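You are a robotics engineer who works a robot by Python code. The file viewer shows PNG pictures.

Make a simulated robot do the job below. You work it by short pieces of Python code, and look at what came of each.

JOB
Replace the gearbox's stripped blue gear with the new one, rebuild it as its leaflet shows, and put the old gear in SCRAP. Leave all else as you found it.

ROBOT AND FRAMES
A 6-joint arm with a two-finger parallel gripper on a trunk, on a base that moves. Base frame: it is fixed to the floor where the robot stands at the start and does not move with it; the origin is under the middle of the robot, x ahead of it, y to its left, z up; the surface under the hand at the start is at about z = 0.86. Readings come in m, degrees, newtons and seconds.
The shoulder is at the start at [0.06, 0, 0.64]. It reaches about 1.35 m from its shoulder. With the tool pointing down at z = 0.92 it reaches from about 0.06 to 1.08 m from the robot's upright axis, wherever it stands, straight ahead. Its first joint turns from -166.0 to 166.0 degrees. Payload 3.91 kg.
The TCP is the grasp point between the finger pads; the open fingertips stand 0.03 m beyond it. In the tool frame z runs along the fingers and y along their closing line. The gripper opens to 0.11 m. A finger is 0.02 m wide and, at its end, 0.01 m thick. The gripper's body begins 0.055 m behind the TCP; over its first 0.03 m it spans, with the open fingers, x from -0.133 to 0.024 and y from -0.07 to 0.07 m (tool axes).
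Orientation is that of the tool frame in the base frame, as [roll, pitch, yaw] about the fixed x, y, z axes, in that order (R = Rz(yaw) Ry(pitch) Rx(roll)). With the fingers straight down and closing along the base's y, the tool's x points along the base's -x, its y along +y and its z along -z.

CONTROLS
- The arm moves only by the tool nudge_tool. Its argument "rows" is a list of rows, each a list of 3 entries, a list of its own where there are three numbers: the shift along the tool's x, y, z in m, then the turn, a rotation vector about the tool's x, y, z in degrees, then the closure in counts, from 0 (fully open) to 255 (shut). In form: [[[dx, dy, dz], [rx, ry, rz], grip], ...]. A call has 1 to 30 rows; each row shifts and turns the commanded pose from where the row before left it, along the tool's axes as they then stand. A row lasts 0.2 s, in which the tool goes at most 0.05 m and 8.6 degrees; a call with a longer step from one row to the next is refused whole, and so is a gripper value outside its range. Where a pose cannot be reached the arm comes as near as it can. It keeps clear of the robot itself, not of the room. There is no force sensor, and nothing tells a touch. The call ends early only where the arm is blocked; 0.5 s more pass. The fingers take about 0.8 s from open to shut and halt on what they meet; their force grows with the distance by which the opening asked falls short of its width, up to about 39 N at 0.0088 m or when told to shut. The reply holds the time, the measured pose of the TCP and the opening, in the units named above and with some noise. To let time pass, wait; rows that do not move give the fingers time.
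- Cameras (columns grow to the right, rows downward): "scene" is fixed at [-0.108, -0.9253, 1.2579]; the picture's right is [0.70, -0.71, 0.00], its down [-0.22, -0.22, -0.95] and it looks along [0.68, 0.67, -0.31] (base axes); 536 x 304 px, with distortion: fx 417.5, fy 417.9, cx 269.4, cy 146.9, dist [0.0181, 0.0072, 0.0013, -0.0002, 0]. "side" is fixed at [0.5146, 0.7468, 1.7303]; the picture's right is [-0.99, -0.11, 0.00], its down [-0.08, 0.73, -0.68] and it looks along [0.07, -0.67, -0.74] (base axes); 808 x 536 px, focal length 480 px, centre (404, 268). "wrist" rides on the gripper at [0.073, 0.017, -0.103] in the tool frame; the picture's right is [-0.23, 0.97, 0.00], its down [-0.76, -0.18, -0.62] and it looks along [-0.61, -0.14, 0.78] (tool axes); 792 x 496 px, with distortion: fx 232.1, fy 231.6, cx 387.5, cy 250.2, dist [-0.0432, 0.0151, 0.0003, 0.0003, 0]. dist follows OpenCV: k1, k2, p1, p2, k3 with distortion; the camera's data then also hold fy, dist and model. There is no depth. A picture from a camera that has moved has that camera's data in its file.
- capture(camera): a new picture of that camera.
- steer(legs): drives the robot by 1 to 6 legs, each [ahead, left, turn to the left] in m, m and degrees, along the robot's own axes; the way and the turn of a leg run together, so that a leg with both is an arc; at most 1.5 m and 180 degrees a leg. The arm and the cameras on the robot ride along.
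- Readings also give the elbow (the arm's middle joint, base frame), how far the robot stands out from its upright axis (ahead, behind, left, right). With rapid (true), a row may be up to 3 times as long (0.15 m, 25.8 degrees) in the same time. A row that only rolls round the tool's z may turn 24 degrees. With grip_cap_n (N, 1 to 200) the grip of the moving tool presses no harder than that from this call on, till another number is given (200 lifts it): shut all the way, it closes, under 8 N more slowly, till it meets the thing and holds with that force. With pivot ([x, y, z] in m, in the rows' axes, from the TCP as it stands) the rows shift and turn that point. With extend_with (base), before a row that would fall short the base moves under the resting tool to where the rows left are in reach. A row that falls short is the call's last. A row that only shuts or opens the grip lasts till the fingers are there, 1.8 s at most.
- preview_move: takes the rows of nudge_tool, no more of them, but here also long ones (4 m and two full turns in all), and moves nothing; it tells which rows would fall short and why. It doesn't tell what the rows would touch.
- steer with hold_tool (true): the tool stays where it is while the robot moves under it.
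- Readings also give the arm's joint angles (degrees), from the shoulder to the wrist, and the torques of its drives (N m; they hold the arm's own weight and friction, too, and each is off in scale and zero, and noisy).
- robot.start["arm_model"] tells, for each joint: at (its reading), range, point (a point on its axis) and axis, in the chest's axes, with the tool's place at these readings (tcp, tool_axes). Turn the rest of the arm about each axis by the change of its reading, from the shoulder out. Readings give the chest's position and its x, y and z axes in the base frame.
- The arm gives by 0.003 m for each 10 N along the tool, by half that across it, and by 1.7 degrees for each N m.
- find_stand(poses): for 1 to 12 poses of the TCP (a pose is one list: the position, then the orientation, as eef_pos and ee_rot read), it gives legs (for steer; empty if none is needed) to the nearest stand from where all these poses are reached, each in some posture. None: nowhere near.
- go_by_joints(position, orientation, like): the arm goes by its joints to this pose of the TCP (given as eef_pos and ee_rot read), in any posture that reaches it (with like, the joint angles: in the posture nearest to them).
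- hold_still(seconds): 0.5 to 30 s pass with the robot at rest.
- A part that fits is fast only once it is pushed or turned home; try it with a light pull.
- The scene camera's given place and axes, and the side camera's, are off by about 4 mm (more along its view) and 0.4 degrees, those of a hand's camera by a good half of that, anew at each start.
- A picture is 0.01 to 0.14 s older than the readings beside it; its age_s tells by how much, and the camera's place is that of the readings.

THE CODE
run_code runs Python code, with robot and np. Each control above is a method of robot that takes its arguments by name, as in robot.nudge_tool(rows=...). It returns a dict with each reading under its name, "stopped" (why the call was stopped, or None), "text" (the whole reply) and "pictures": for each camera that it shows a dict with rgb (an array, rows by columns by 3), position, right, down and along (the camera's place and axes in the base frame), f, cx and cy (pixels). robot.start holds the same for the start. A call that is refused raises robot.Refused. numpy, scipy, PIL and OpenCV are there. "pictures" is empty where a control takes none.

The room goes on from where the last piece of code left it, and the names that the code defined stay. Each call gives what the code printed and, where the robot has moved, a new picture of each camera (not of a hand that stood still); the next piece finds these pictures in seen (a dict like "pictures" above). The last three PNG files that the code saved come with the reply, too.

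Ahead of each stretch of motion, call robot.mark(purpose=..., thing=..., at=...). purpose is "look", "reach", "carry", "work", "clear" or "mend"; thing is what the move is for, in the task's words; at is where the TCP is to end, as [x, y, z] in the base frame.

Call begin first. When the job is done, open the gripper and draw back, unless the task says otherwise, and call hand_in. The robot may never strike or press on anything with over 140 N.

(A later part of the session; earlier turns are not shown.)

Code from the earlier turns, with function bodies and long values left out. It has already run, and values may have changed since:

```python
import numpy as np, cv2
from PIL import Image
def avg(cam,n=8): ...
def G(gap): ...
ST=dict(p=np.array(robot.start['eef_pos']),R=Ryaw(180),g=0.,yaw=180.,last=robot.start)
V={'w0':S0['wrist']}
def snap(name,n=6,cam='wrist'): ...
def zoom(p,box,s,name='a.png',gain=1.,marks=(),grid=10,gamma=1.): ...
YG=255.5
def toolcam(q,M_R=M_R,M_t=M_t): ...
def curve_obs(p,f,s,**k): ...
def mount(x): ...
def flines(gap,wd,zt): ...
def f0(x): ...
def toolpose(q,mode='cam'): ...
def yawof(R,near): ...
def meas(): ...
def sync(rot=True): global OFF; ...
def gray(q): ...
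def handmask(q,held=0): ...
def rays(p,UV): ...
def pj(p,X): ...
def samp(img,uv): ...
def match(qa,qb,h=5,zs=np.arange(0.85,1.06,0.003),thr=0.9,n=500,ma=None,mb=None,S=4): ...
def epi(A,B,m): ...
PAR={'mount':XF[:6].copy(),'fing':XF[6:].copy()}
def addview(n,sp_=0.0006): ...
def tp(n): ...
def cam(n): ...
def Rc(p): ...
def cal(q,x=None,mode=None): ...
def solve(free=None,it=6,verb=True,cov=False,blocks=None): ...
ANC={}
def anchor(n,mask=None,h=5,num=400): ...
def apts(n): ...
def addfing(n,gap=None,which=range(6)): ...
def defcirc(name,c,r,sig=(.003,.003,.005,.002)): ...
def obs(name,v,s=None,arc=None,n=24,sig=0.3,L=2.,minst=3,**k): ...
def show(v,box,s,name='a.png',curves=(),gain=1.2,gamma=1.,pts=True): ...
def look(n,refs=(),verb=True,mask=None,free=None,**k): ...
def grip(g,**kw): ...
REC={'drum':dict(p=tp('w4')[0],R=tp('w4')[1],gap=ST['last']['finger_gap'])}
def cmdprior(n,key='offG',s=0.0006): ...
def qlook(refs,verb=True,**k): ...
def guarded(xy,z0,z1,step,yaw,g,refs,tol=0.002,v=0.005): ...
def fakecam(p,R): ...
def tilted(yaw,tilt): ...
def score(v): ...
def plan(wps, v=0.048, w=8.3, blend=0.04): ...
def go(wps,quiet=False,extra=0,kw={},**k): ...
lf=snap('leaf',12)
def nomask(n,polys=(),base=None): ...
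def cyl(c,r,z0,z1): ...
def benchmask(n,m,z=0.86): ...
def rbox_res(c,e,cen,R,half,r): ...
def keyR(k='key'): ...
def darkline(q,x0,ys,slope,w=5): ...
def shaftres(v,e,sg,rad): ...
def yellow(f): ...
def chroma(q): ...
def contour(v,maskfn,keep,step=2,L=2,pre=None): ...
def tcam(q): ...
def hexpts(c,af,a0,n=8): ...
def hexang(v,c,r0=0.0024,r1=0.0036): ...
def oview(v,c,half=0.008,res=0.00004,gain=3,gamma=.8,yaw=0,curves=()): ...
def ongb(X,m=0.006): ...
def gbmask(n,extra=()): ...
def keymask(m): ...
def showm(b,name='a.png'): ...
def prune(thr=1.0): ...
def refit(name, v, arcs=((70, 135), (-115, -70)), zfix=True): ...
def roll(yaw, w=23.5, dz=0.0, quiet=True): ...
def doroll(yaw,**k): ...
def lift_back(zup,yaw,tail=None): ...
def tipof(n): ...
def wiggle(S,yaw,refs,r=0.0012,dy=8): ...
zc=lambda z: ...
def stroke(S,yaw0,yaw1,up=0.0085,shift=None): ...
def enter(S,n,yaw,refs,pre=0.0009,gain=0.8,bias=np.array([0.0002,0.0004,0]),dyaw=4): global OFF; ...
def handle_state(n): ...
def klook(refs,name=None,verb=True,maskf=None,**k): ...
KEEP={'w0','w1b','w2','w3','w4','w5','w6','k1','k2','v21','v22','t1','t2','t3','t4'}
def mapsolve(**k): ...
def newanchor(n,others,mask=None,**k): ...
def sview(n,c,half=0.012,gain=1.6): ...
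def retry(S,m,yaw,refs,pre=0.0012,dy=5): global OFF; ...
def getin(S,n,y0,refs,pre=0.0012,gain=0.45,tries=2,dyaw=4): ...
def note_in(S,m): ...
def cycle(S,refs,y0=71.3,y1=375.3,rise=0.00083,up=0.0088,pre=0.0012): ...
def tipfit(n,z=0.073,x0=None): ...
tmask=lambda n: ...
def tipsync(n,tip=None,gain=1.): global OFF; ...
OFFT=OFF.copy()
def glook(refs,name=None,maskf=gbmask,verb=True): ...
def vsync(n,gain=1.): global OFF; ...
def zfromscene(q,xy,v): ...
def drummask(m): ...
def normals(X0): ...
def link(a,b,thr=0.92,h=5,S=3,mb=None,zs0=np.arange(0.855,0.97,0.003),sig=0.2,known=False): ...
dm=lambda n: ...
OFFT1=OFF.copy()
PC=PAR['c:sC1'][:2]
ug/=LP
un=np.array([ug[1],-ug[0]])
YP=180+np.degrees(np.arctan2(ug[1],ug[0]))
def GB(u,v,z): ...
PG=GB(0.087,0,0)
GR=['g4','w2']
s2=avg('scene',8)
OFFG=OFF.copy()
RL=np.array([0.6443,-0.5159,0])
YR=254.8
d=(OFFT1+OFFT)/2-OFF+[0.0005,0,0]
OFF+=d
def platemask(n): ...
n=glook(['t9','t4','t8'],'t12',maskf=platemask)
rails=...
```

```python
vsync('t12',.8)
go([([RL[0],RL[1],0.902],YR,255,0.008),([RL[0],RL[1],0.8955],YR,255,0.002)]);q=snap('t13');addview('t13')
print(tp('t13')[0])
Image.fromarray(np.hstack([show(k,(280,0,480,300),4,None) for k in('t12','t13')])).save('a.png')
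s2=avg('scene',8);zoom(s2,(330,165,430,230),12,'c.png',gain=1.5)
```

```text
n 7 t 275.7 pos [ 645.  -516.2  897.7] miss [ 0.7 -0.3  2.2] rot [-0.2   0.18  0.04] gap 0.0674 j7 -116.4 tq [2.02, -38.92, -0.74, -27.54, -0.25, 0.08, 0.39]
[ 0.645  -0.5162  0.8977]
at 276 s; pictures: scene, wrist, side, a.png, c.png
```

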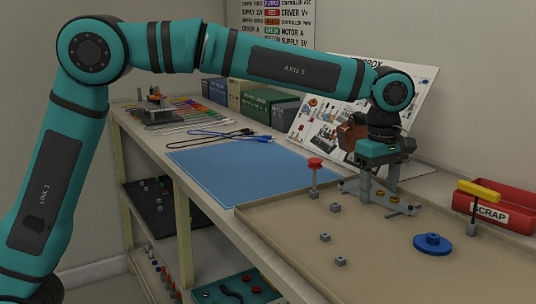

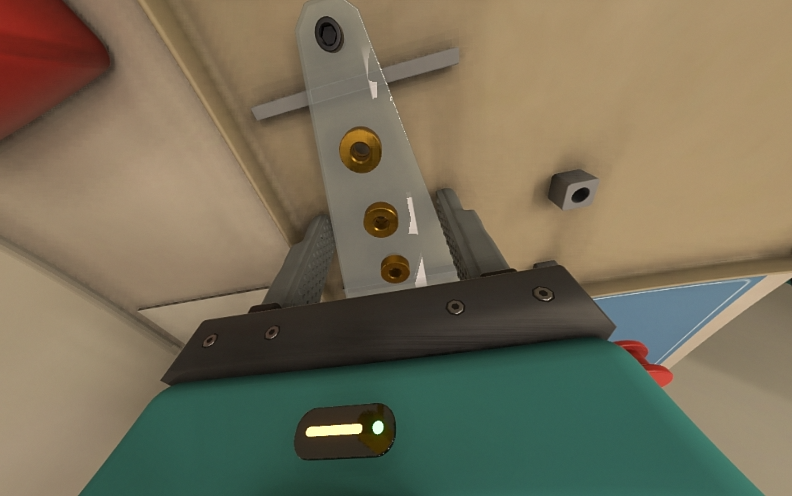

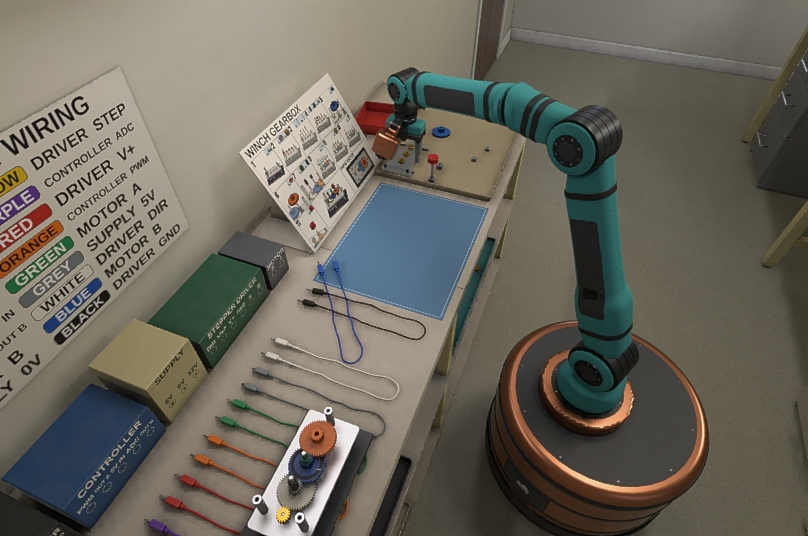

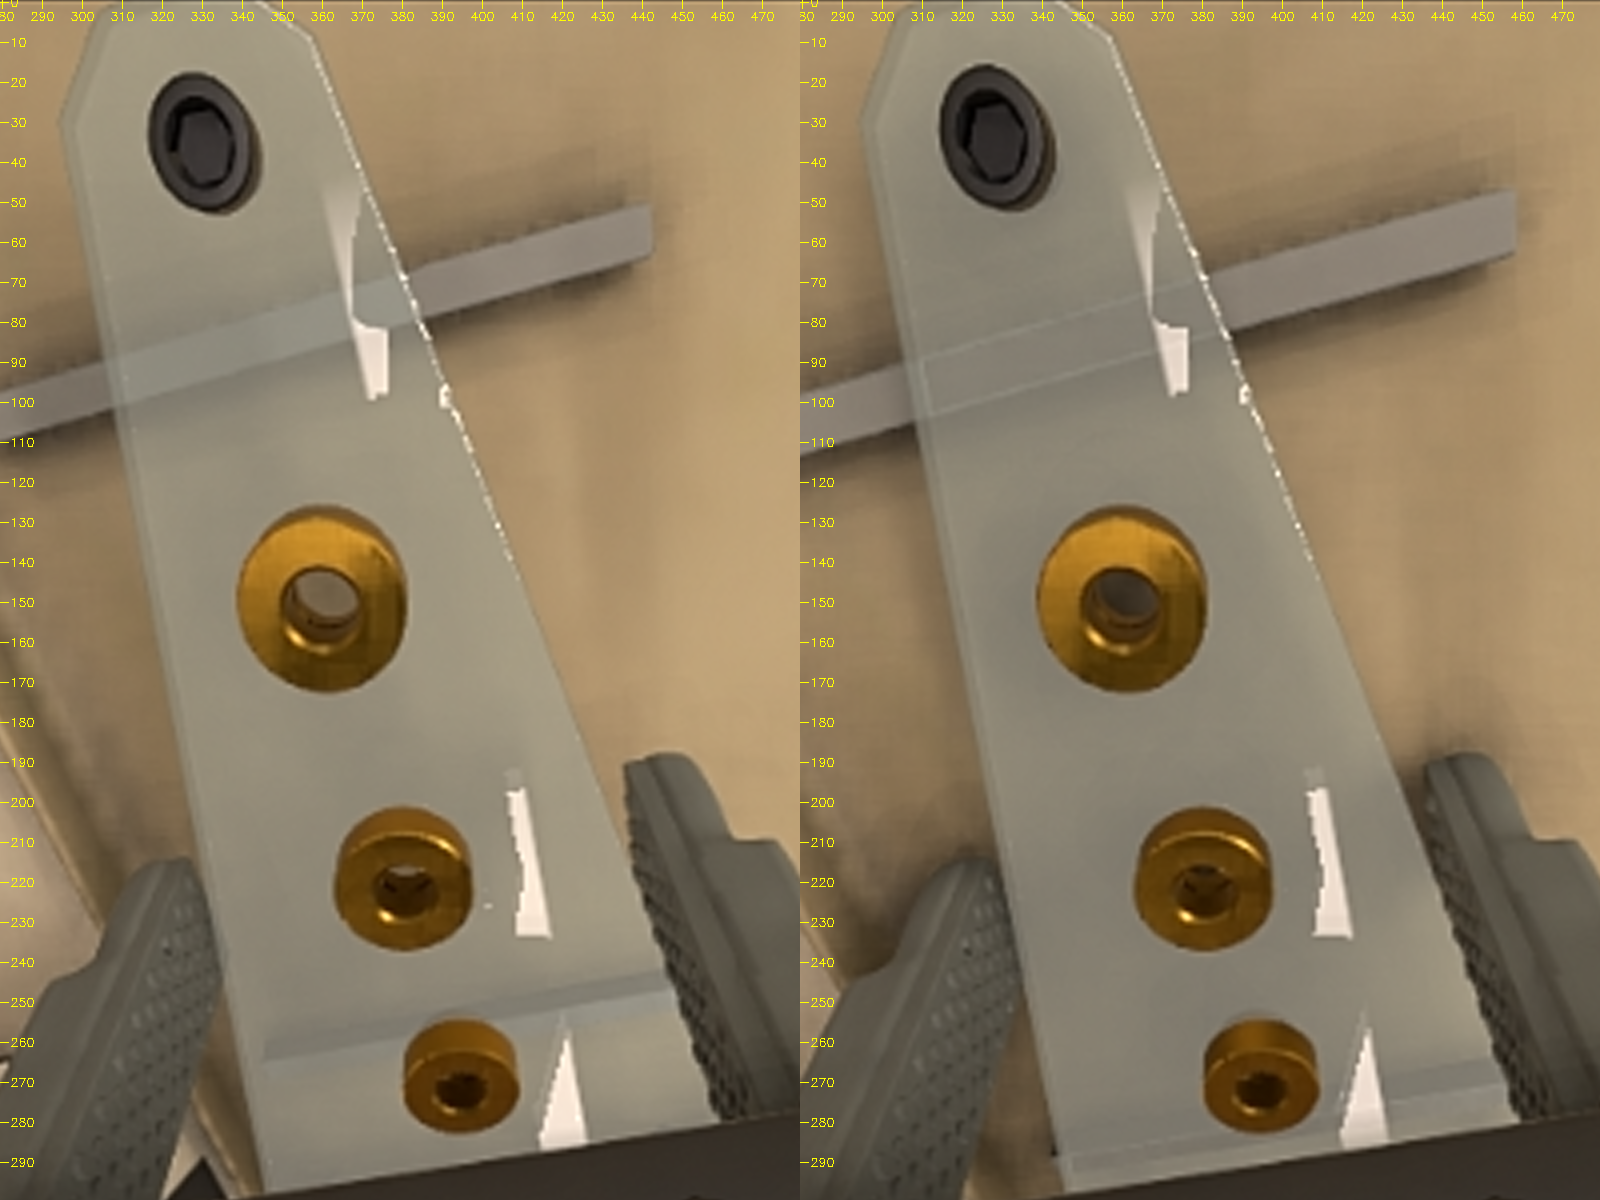

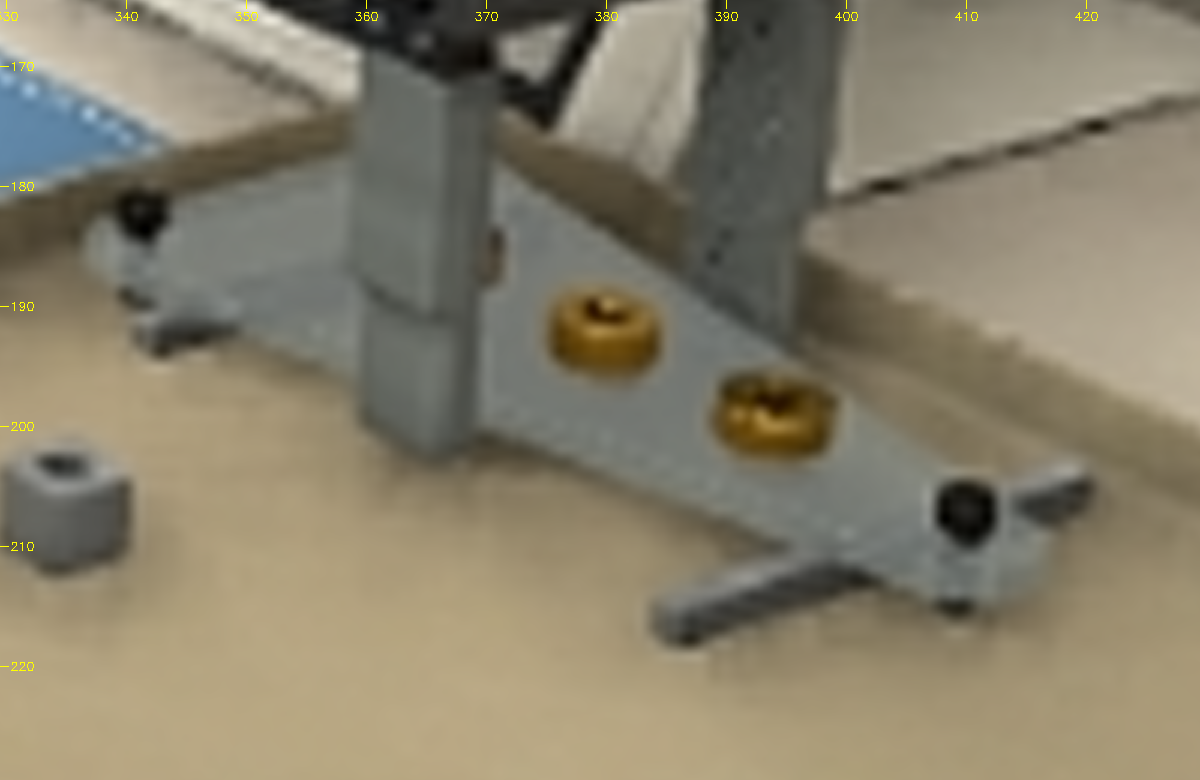

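```python
import inspect
print(list(V.keys())); print(list(ANC.keys())); print(KEEP)
print({k:np.round(PAR[k],4) for k in PAR if k.startswith('c:')})
print(PC,ug,un,GB(0.0426,0,0),GB(0.0822,0,0),GB(0.1218,0,0))
```

```text
['w0', 'w1', 'w1b', 'w2', 'w3', 'w4', 'w5', 'w6', 'w7', 'v11', 'v12', 'v13', 'v14', 'v15', 'v16', 'v17', 'v18', 'v19', 'v20', 'v21', 'v22', 'v23', 'leaf', 't1', 't2', 't3', 't4', 't5', 't6', 't7', 't7b', 'k1', 'k2', 'v25', 'v26', 'v27', 'v28', 'v29', 'v30', 'v31', 'v32', 'v33', 'v34', 'v35', 'v36', 'v37', 'v38', 'v39', 'v40', 'v41', 'v42', 'v43', 'k3', 'k3b', 'v45', 'v46', 'v47', 'v48', 'v49', 'v50', 'v51', 'v52', 'v53', 'v54', 'v55', 'v56', 'v57', 'v58', 'k4', 'v60', 'v61', 'v62', 'v63', 'v64', 'v65', 'v66', 'v67', 'v68', 'v69', 'v70', 'k5', 't8', 'v73', 'v74', 'v75', 'g1', 'v77', 'g2', 'g3', 't9', 't10', 'v80', 't11', 'g4', 'v83', 'g5', 'g6', 'g7', 't12', 't13']
['w1b', 'w2', 't1', 't2', 't3', 't4', 'k1', 'v33', 'k3', 'v45', 'k5', 't8', 't9', 'g4']
{'g4', 'k3', 't3', 'k4', 't4', 'w0', 'w6', 't8', 't10', 't1', 'w1b', 'w5', 'v33', 'w3', 'k1', 'v46', 't2', 'w2', 'k2', 'k5', 'v27', 'v22', 'w4', 'v21', 't9', 'g1', 'v45', 'v28', 't7'}
{'c:drum': array([0.6905, 0.4262, 0.9979, 0.0158]), 'c:b2': array([0.7006, 0.4643, 0.9807, 0.0098]), 'c:b1': array([0.7108, 0.5027, 0.9807, 0.0098]), 'c:sC': array([0.6795, 0.385 , 0.9785, 0.0048]), 'c:sA': array([0.7556, 0.5335, 0.9785, 0.0048]), 'c:sB': array([0.6869, 0.5515, 0.9785, 0.0048]), 'c:b3': array([0.6902, 0.4262, 0.9807, 0.0098]), 'c:hK': array([ 0.6311, -0.7129,  0.8842,  0.0033]), 'c:sC1': array([0.6815, 0.3841, 0.9779, 0.0049]), 'c:sA1': array([0.756 , 0.5342, 0.9782, 0.0049]), 'c:sB1': array([0.687 , 0.5518, 0.9782, 0.0048]), 'c:drum1': array([0.6918, 0.4256, 0.998 , 0.0157]), 'c:h1': array([ 0.5567, -0.4106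,  0.8773,  0.0045]), 'c:h2': array([ 0.5377, -0.4809,  0.8773,  0.0046])}
[0.6815 0.3841] [0.2441 0.9698] [ 0.9698 -0.2441] [0.6919 0.4254 0.    ] [0.7016 0.4638 0.    ] [0.7112 0.5022 0.    ]
at 276 s; pictures: none, as the robot has not moved
```

```python
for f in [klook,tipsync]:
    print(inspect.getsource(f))
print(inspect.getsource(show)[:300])
sd_=avg('side',4);sc_=avg('scene',4)
Image.fromarray(sd_['rgb']).resize((1616,1072),Image.LANCZOS).save('a.png')
zoom(V['t13'],(0,0,792,496),2,'b.png',grid=50,gain=1.3)
zoom(V['g7'],(0,0,792,496),2,'c.png',grid=50,gain=1.3)
for n in ['g4','g5','g6','g7','t12','t13','t11']:
    print(n,V[n]['eef'],V[n]['rot'],V[n]['gap'])
```

```text
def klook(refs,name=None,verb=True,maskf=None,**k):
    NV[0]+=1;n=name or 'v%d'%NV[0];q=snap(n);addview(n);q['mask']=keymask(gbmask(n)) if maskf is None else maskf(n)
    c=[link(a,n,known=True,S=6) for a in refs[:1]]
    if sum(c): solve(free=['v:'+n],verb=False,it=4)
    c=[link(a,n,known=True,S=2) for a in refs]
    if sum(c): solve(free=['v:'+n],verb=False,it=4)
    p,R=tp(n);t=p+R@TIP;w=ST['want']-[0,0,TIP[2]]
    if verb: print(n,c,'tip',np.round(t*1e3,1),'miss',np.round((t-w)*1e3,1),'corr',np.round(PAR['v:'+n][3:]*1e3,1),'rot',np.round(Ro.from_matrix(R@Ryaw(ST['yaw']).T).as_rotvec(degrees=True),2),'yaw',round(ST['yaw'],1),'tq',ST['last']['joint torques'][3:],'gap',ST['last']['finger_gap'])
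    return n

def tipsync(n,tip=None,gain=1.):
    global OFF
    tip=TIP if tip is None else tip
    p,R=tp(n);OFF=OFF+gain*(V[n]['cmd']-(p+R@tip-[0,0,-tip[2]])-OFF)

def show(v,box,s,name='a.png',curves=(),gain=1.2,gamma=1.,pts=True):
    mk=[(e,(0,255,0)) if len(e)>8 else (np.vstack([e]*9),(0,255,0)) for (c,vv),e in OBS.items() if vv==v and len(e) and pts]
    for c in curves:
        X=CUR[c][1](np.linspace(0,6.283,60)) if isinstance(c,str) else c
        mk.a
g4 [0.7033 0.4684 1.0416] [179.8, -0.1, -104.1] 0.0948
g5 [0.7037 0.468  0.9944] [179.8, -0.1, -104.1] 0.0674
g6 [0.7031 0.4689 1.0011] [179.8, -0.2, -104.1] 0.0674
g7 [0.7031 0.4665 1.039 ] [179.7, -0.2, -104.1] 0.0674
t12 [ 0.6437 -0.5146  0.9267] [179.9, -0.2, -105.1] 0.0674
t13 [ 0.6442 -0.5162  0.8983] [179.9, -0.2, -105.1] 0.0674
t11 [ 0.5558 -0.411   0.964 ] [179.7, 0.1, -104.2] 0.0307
at 276 s; pictures: a.png, b.png, c.png
```

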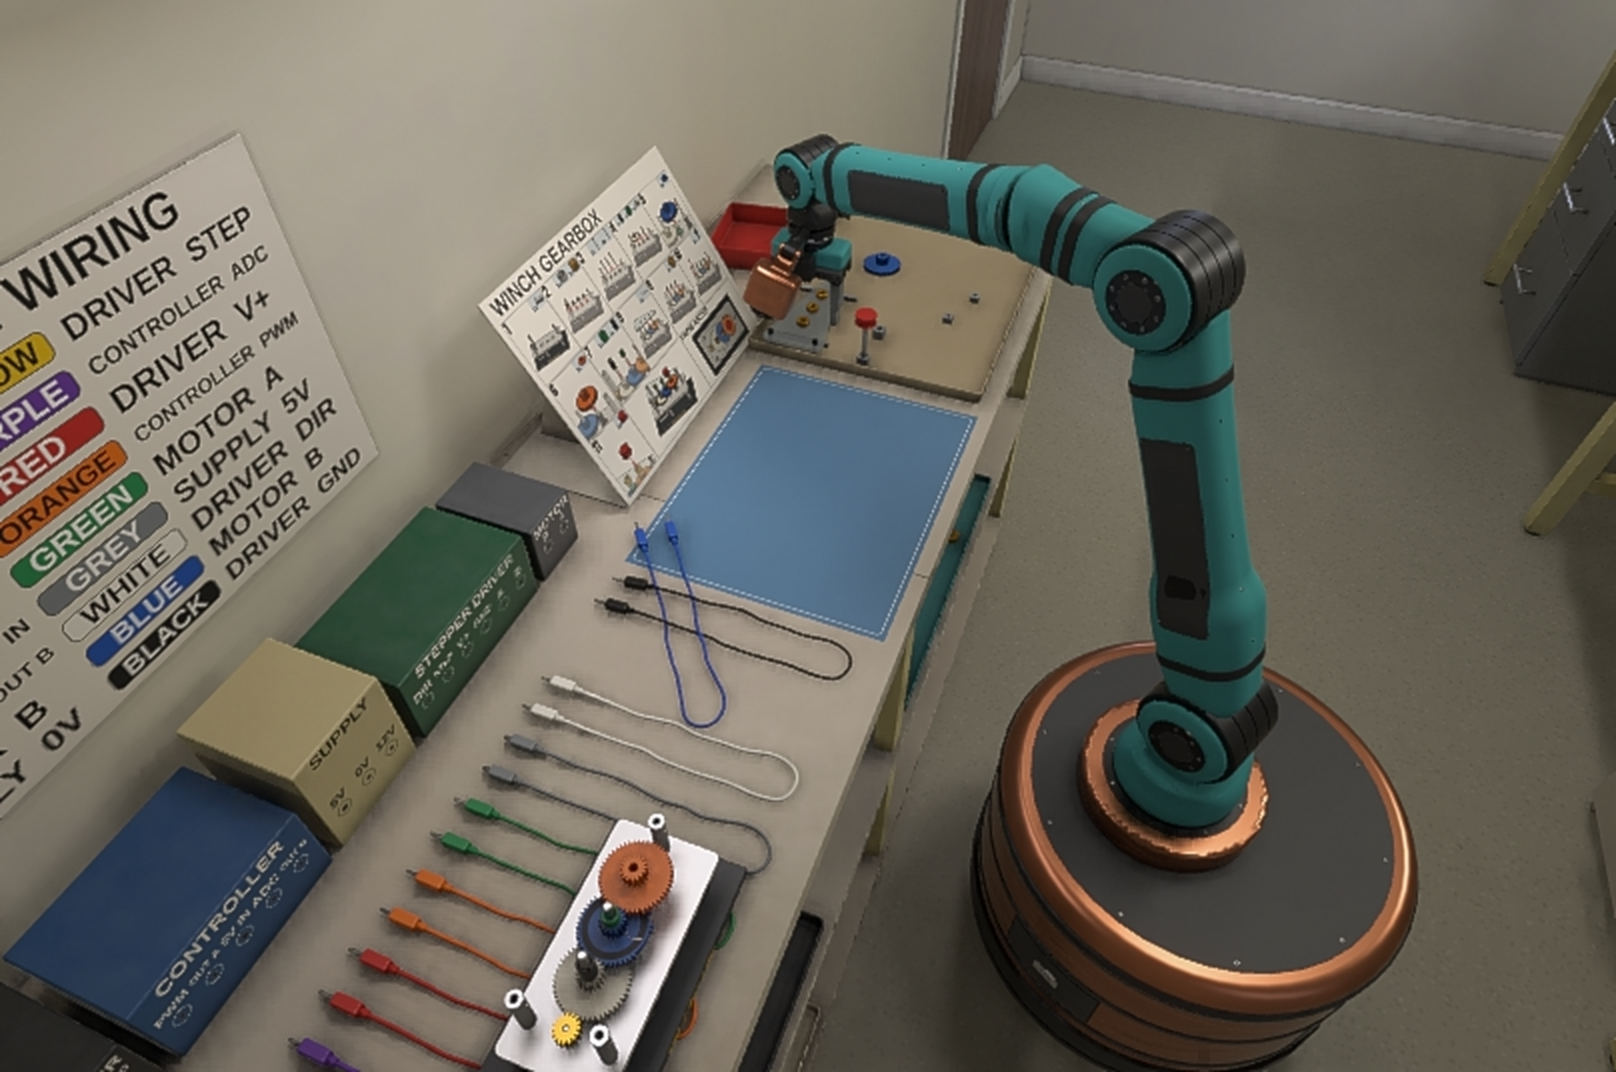

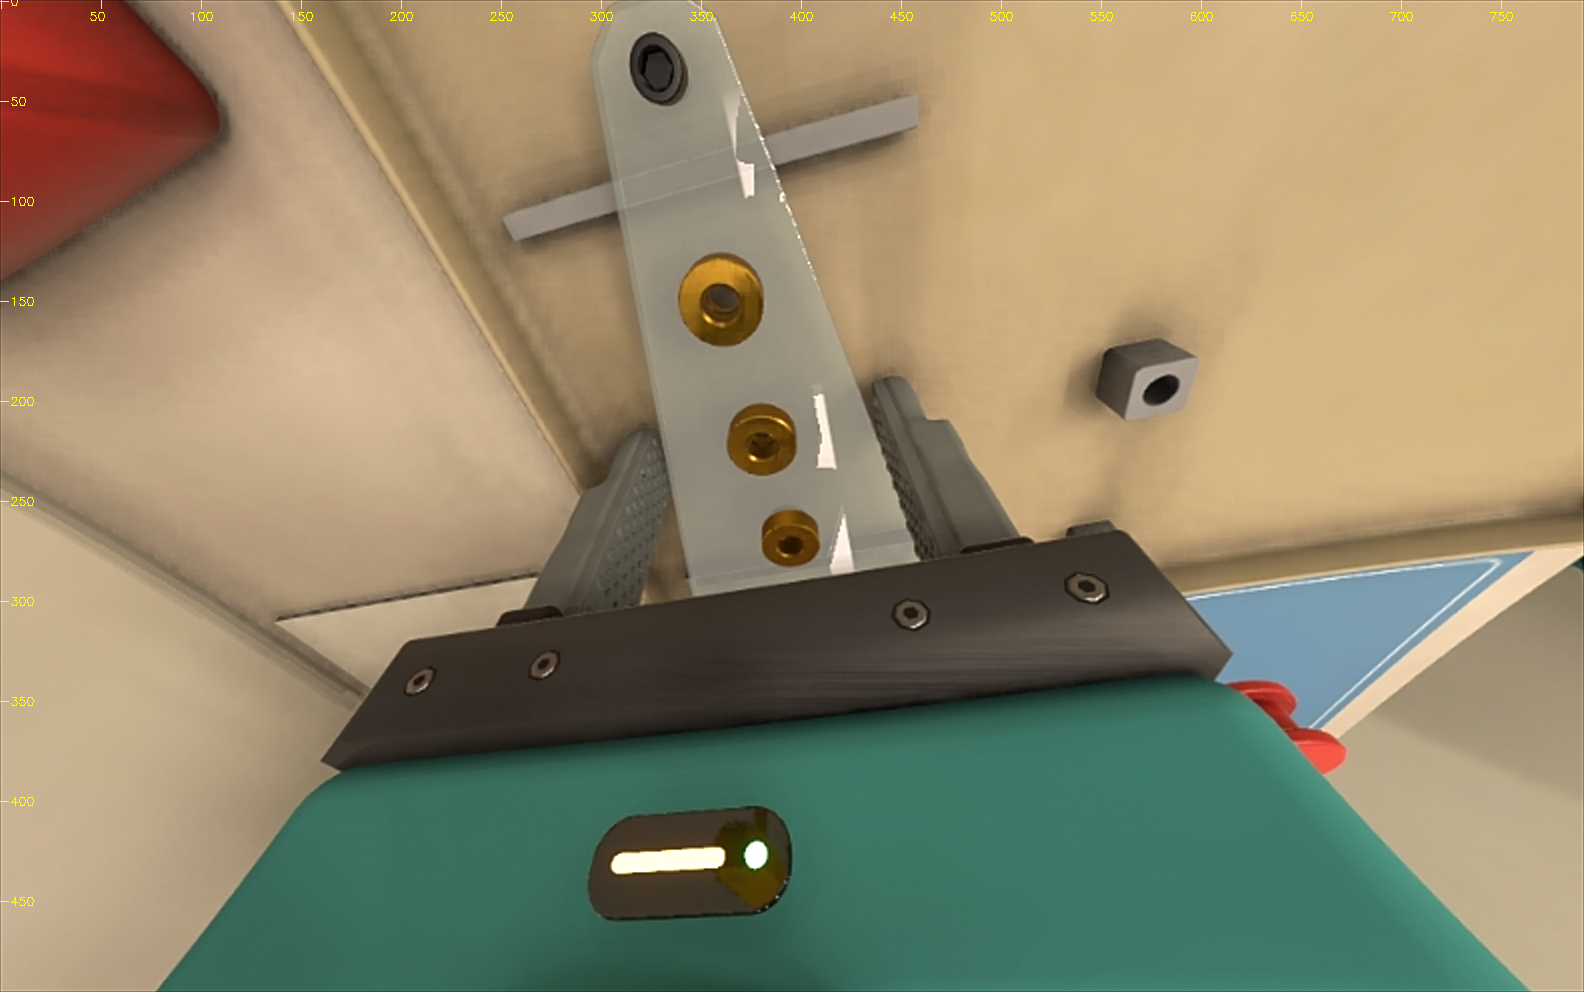

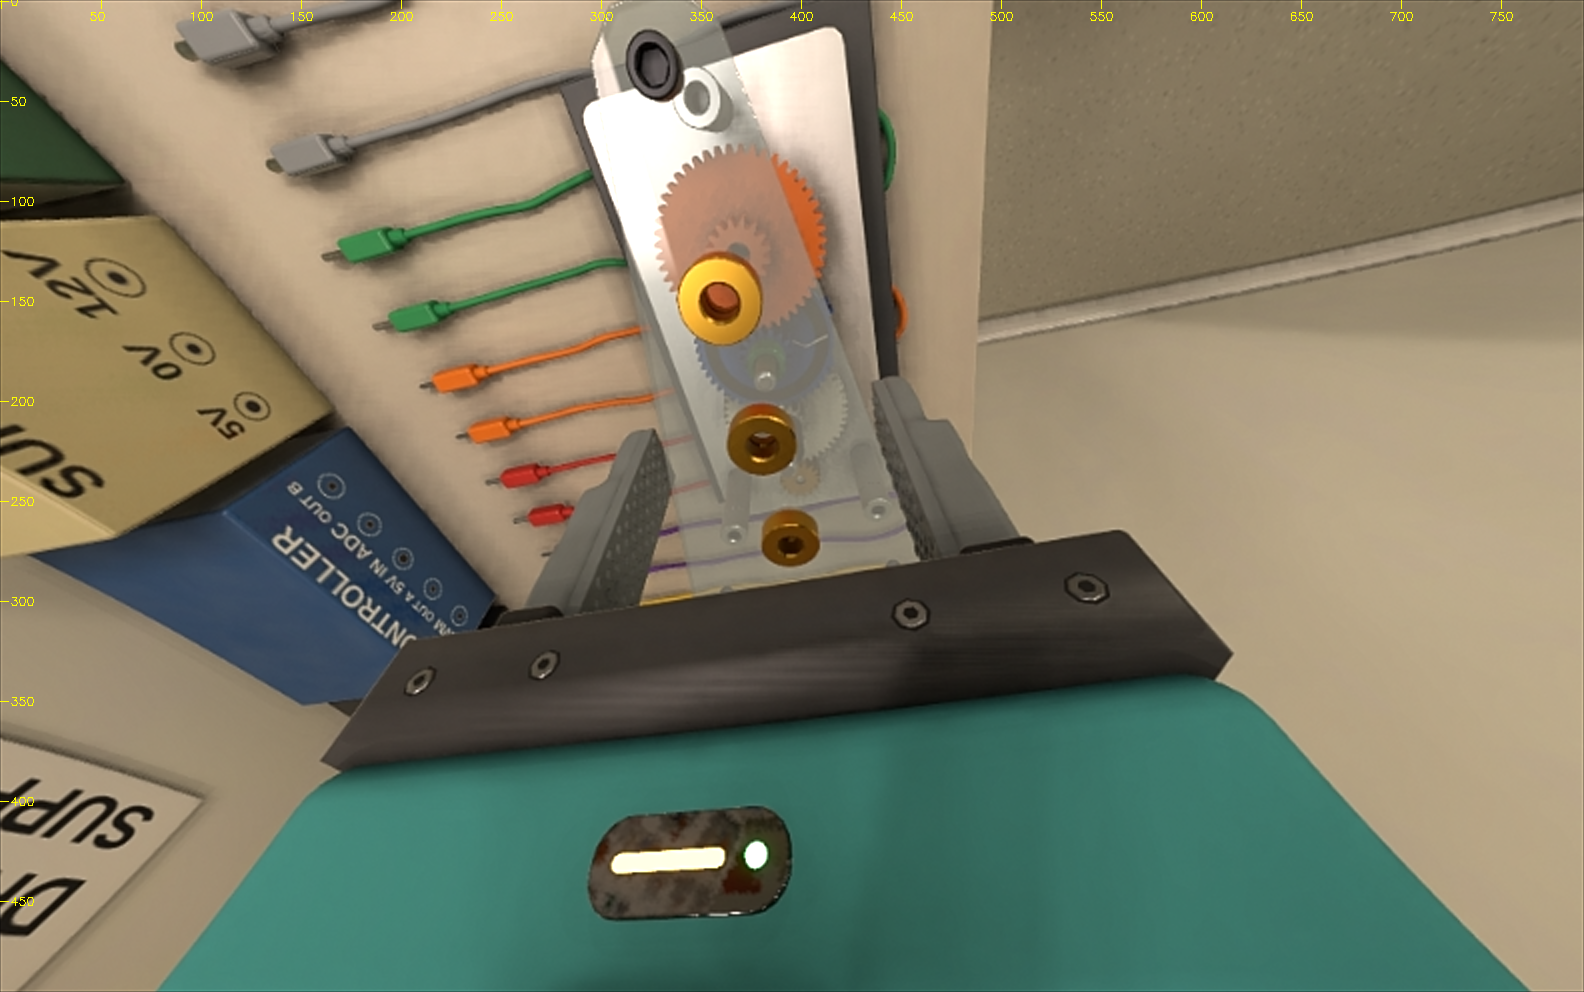

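```python
robot.mark(purpose='clear',thing='top plate',at=[0.644,-0.516,0.94])
grip(G(0.088))
snap('t14');addview('t14')
zoom(V['t14'],(0,0,792,496),2,'a.png',grid=50,gain=1.3)
print(V['t14']['eef'],V['t14']['rot'])
```

```text
grip 51.0 gap 0.0887 t 276.5 [0.6446, -0.5156, 0.8963] [1.24, -39.45, -0.26, -28.44, -0.1, -0.03, 0.32]
[ 0.6446 -0.5156  0.8963] [179.8, -0.1, -105.1]
at 277 s; pictures: scene, wrist, side, a.png
```

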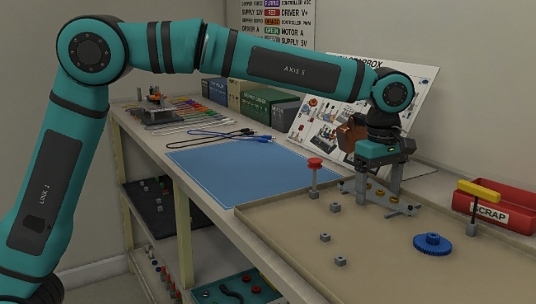

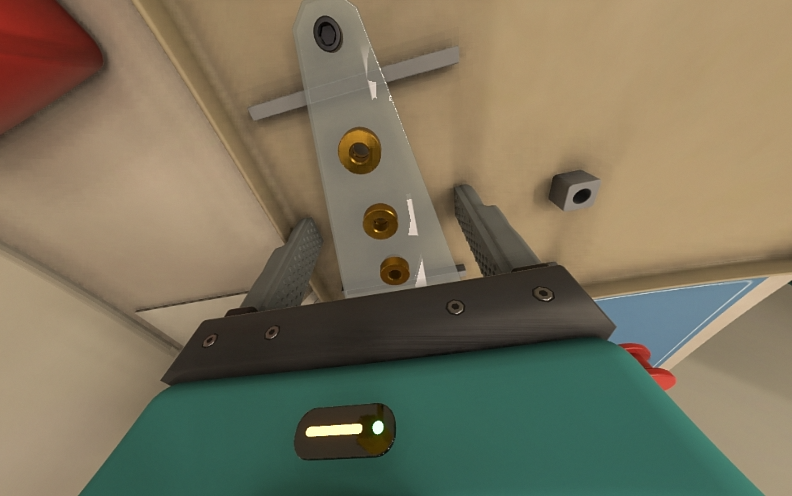

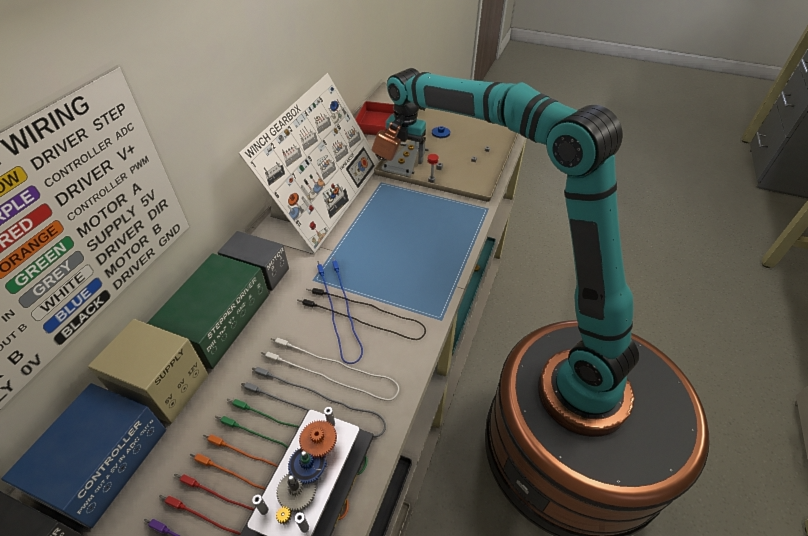

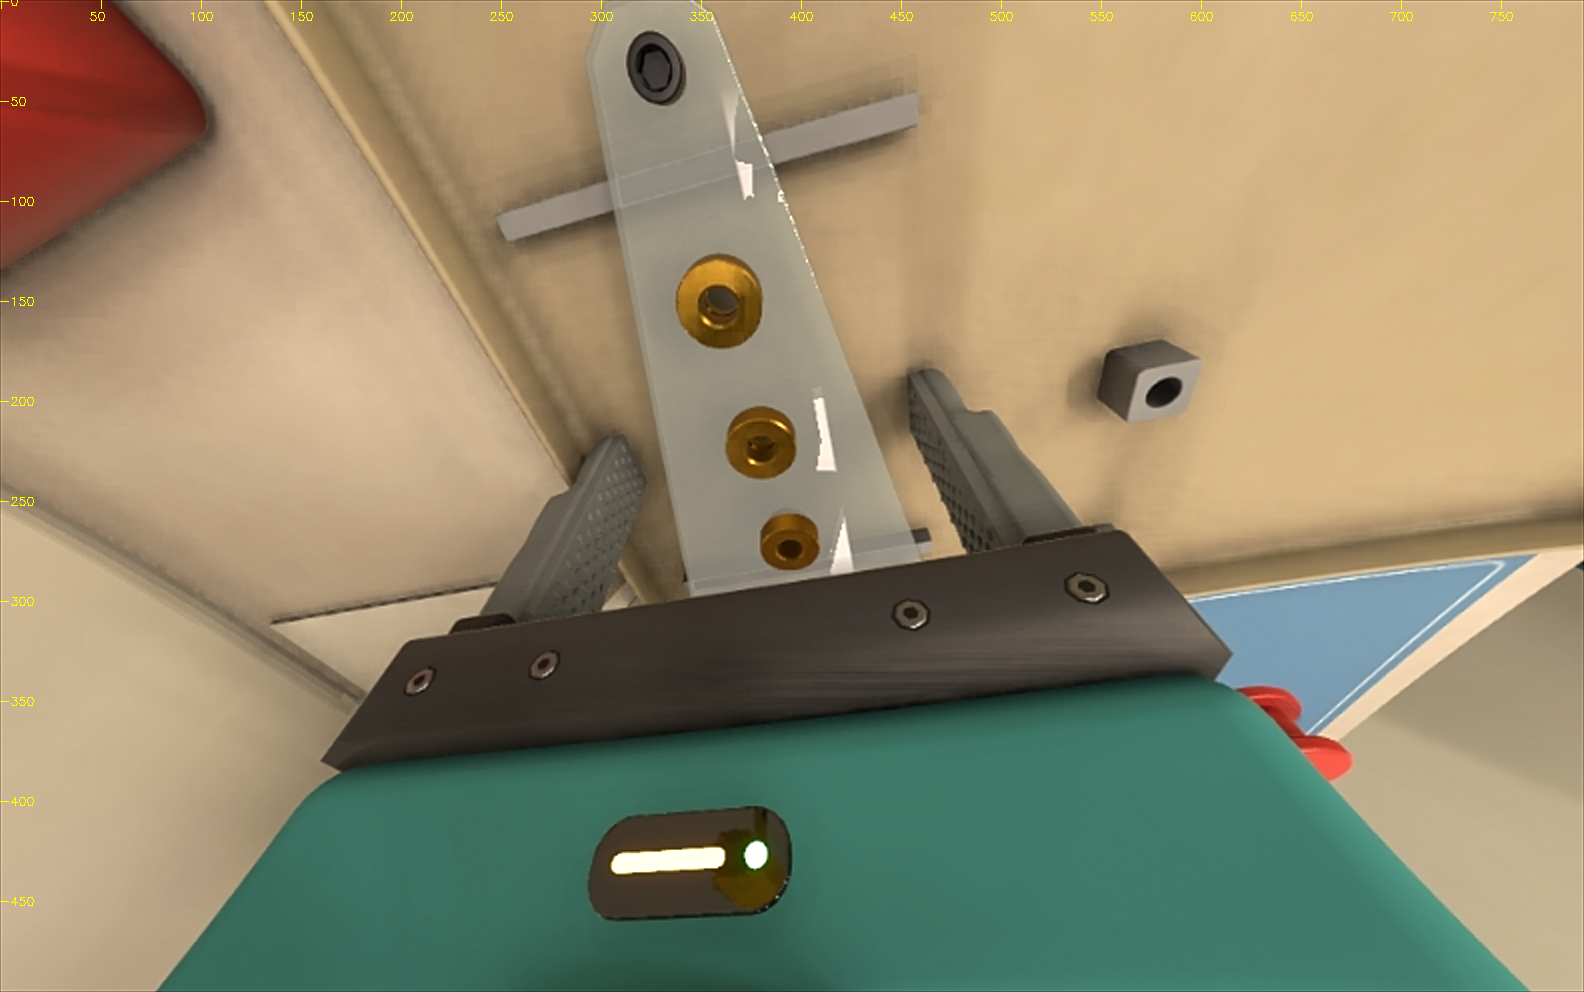

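```python
S1=avg('side',12)
zoom(S1,(240,395,380,536),7,'a.png',gain=1.2)
print(V['leaf'].keys())
zoom(V['leaf'],(0,0,792,496),2,'b.png',grid=50,gain=1.3)
print(type(lf), getattr(lf,'shape',None))
C1=avg('scene',12)
zoom(C1,(125,75,195,135),14,'c.png',gain=1.6)
```

```text
dict_keys(['position', 'right', 'down', 'along', 'f', 'cx', 'cy', 'fy', 'dist', 'model', 'age_s', 'rgb', 'f32', 'sd', 'eef', 'rot', 'gap', 'cmd', 'cmdR', 'p0', 'R0', 'name'])
<class 'dict'> None
at 277 s; pictures: a.png, b.png, c.png
```

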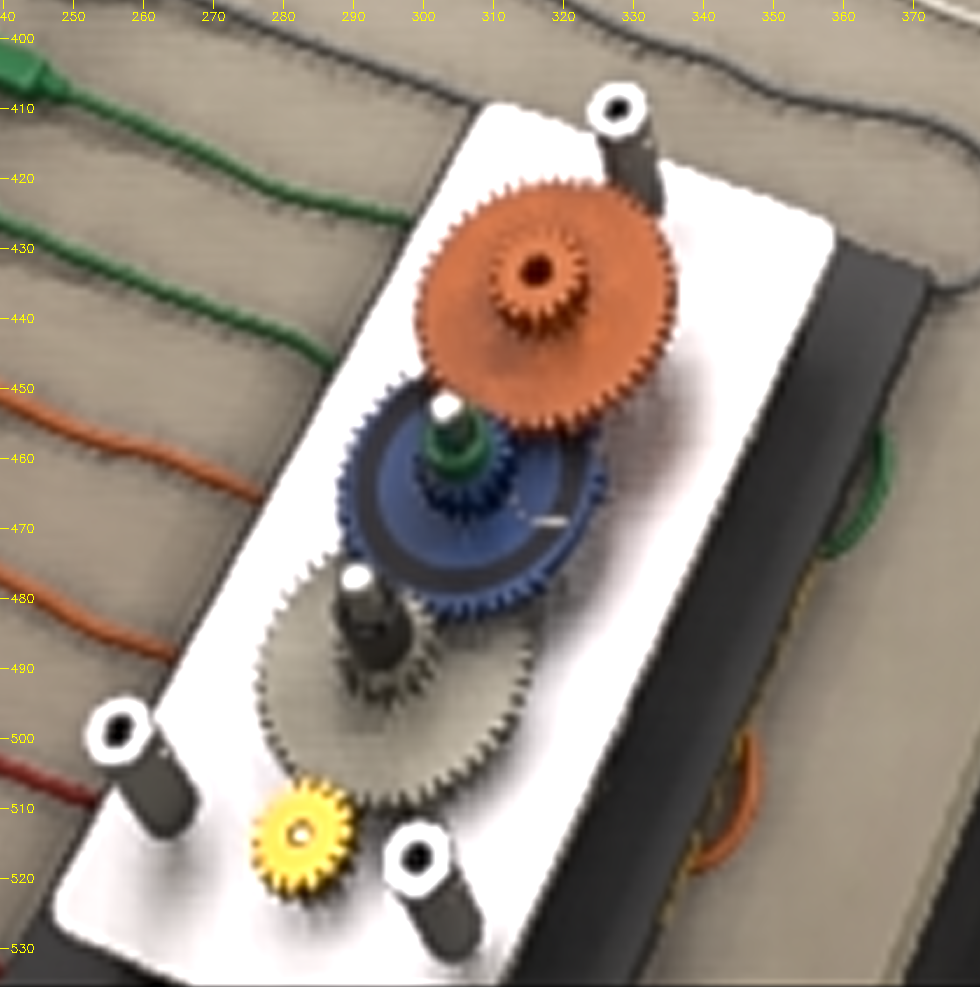

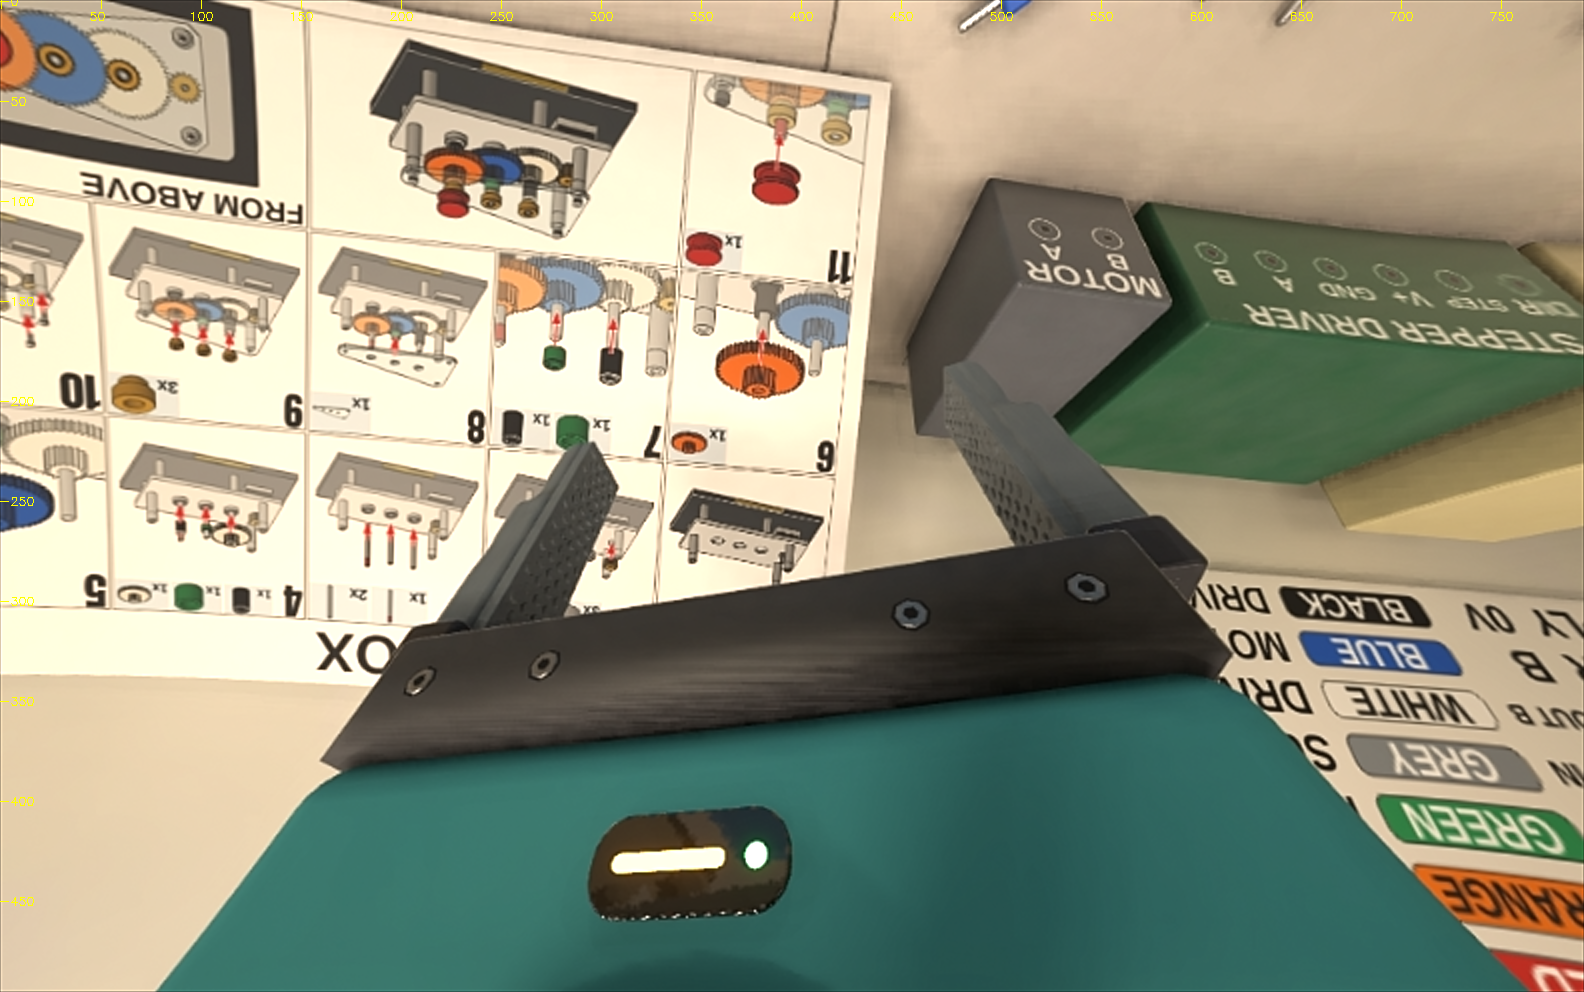

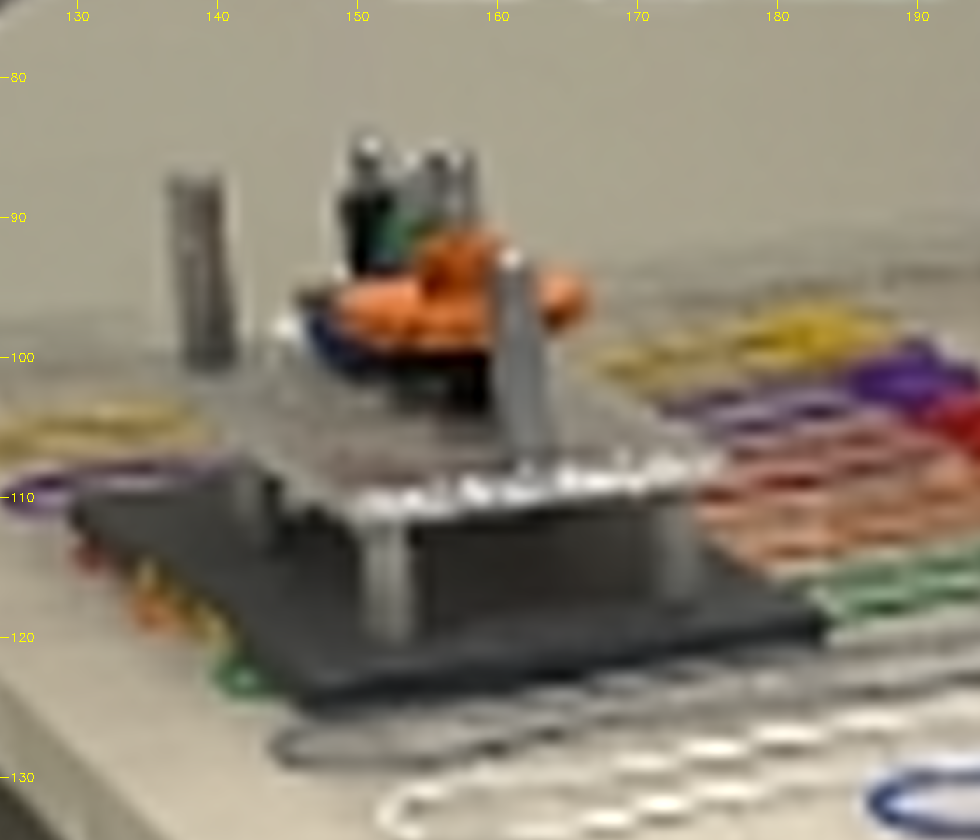

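```python
OFFR=OFF.copy()
def trip(wps,newoff,nfirst=1,**k):
    # waypoints after the first nfirst get the target region's offset
    global OFF
    d=newoff-OFF
    w=[tuple([np.array(x[0],float)+(d if i>=nfirst else 0)]+list(x[1:])) for i,x in enumerate(wps)]
    r=go(w,quiet=True,**k);OFF=newoff.copy();ST['want']=ST['p']-OFF
    print('t',r['t'],'pos',r['eef_pos'],'want',np.round(ST['want'],4),'gap',r['finger_gap'],'stopped',r['stopped'],'tq',r['joint torques'])
    return r
S3=GB(0.0426,0,0);S2=GB(0.0822,0,0);S1p=GB(0.1218,0,0)
robot.mark(purpose='reach',thing='orange gear',at=[0.692,0.425,0.975])
trip([([0.6443,-0.5159,1.03],YR,G(0.088)),([0.65,-0.1,1.07],YG,G(0.082)),(S3+[0,0,1.07],YP),(S3+[0,0,1.02],YP,None,0.03)],OFFG,blend=0.06)
n=glook(GR,'h1')
zoom(V[n],(250,60,520,320),4,'a.png',grid=20,gain=1.1)
```

```text
t 282.8 pos [0.6924, 0.4265, 1.0209] want [0.6919 0.4254 1.02  ] gap 0.0824 stopped None tq [1.65, -37.36, -0.56, -28.1, -0.09, -0.36, 0.27]
h1 [83, 98] tcp [ 692.7  426.5 1021.7] miss [0.8 1.1 1.7] corr [0.  0.2 0.1] rot [-0.26  0.05 -0.26] yaw 255.9 tq [-28.1, -0.09, -0.36, 0.27] gap 0.0824
at 283 s; pictures: scene, wrist, side, a.png
```

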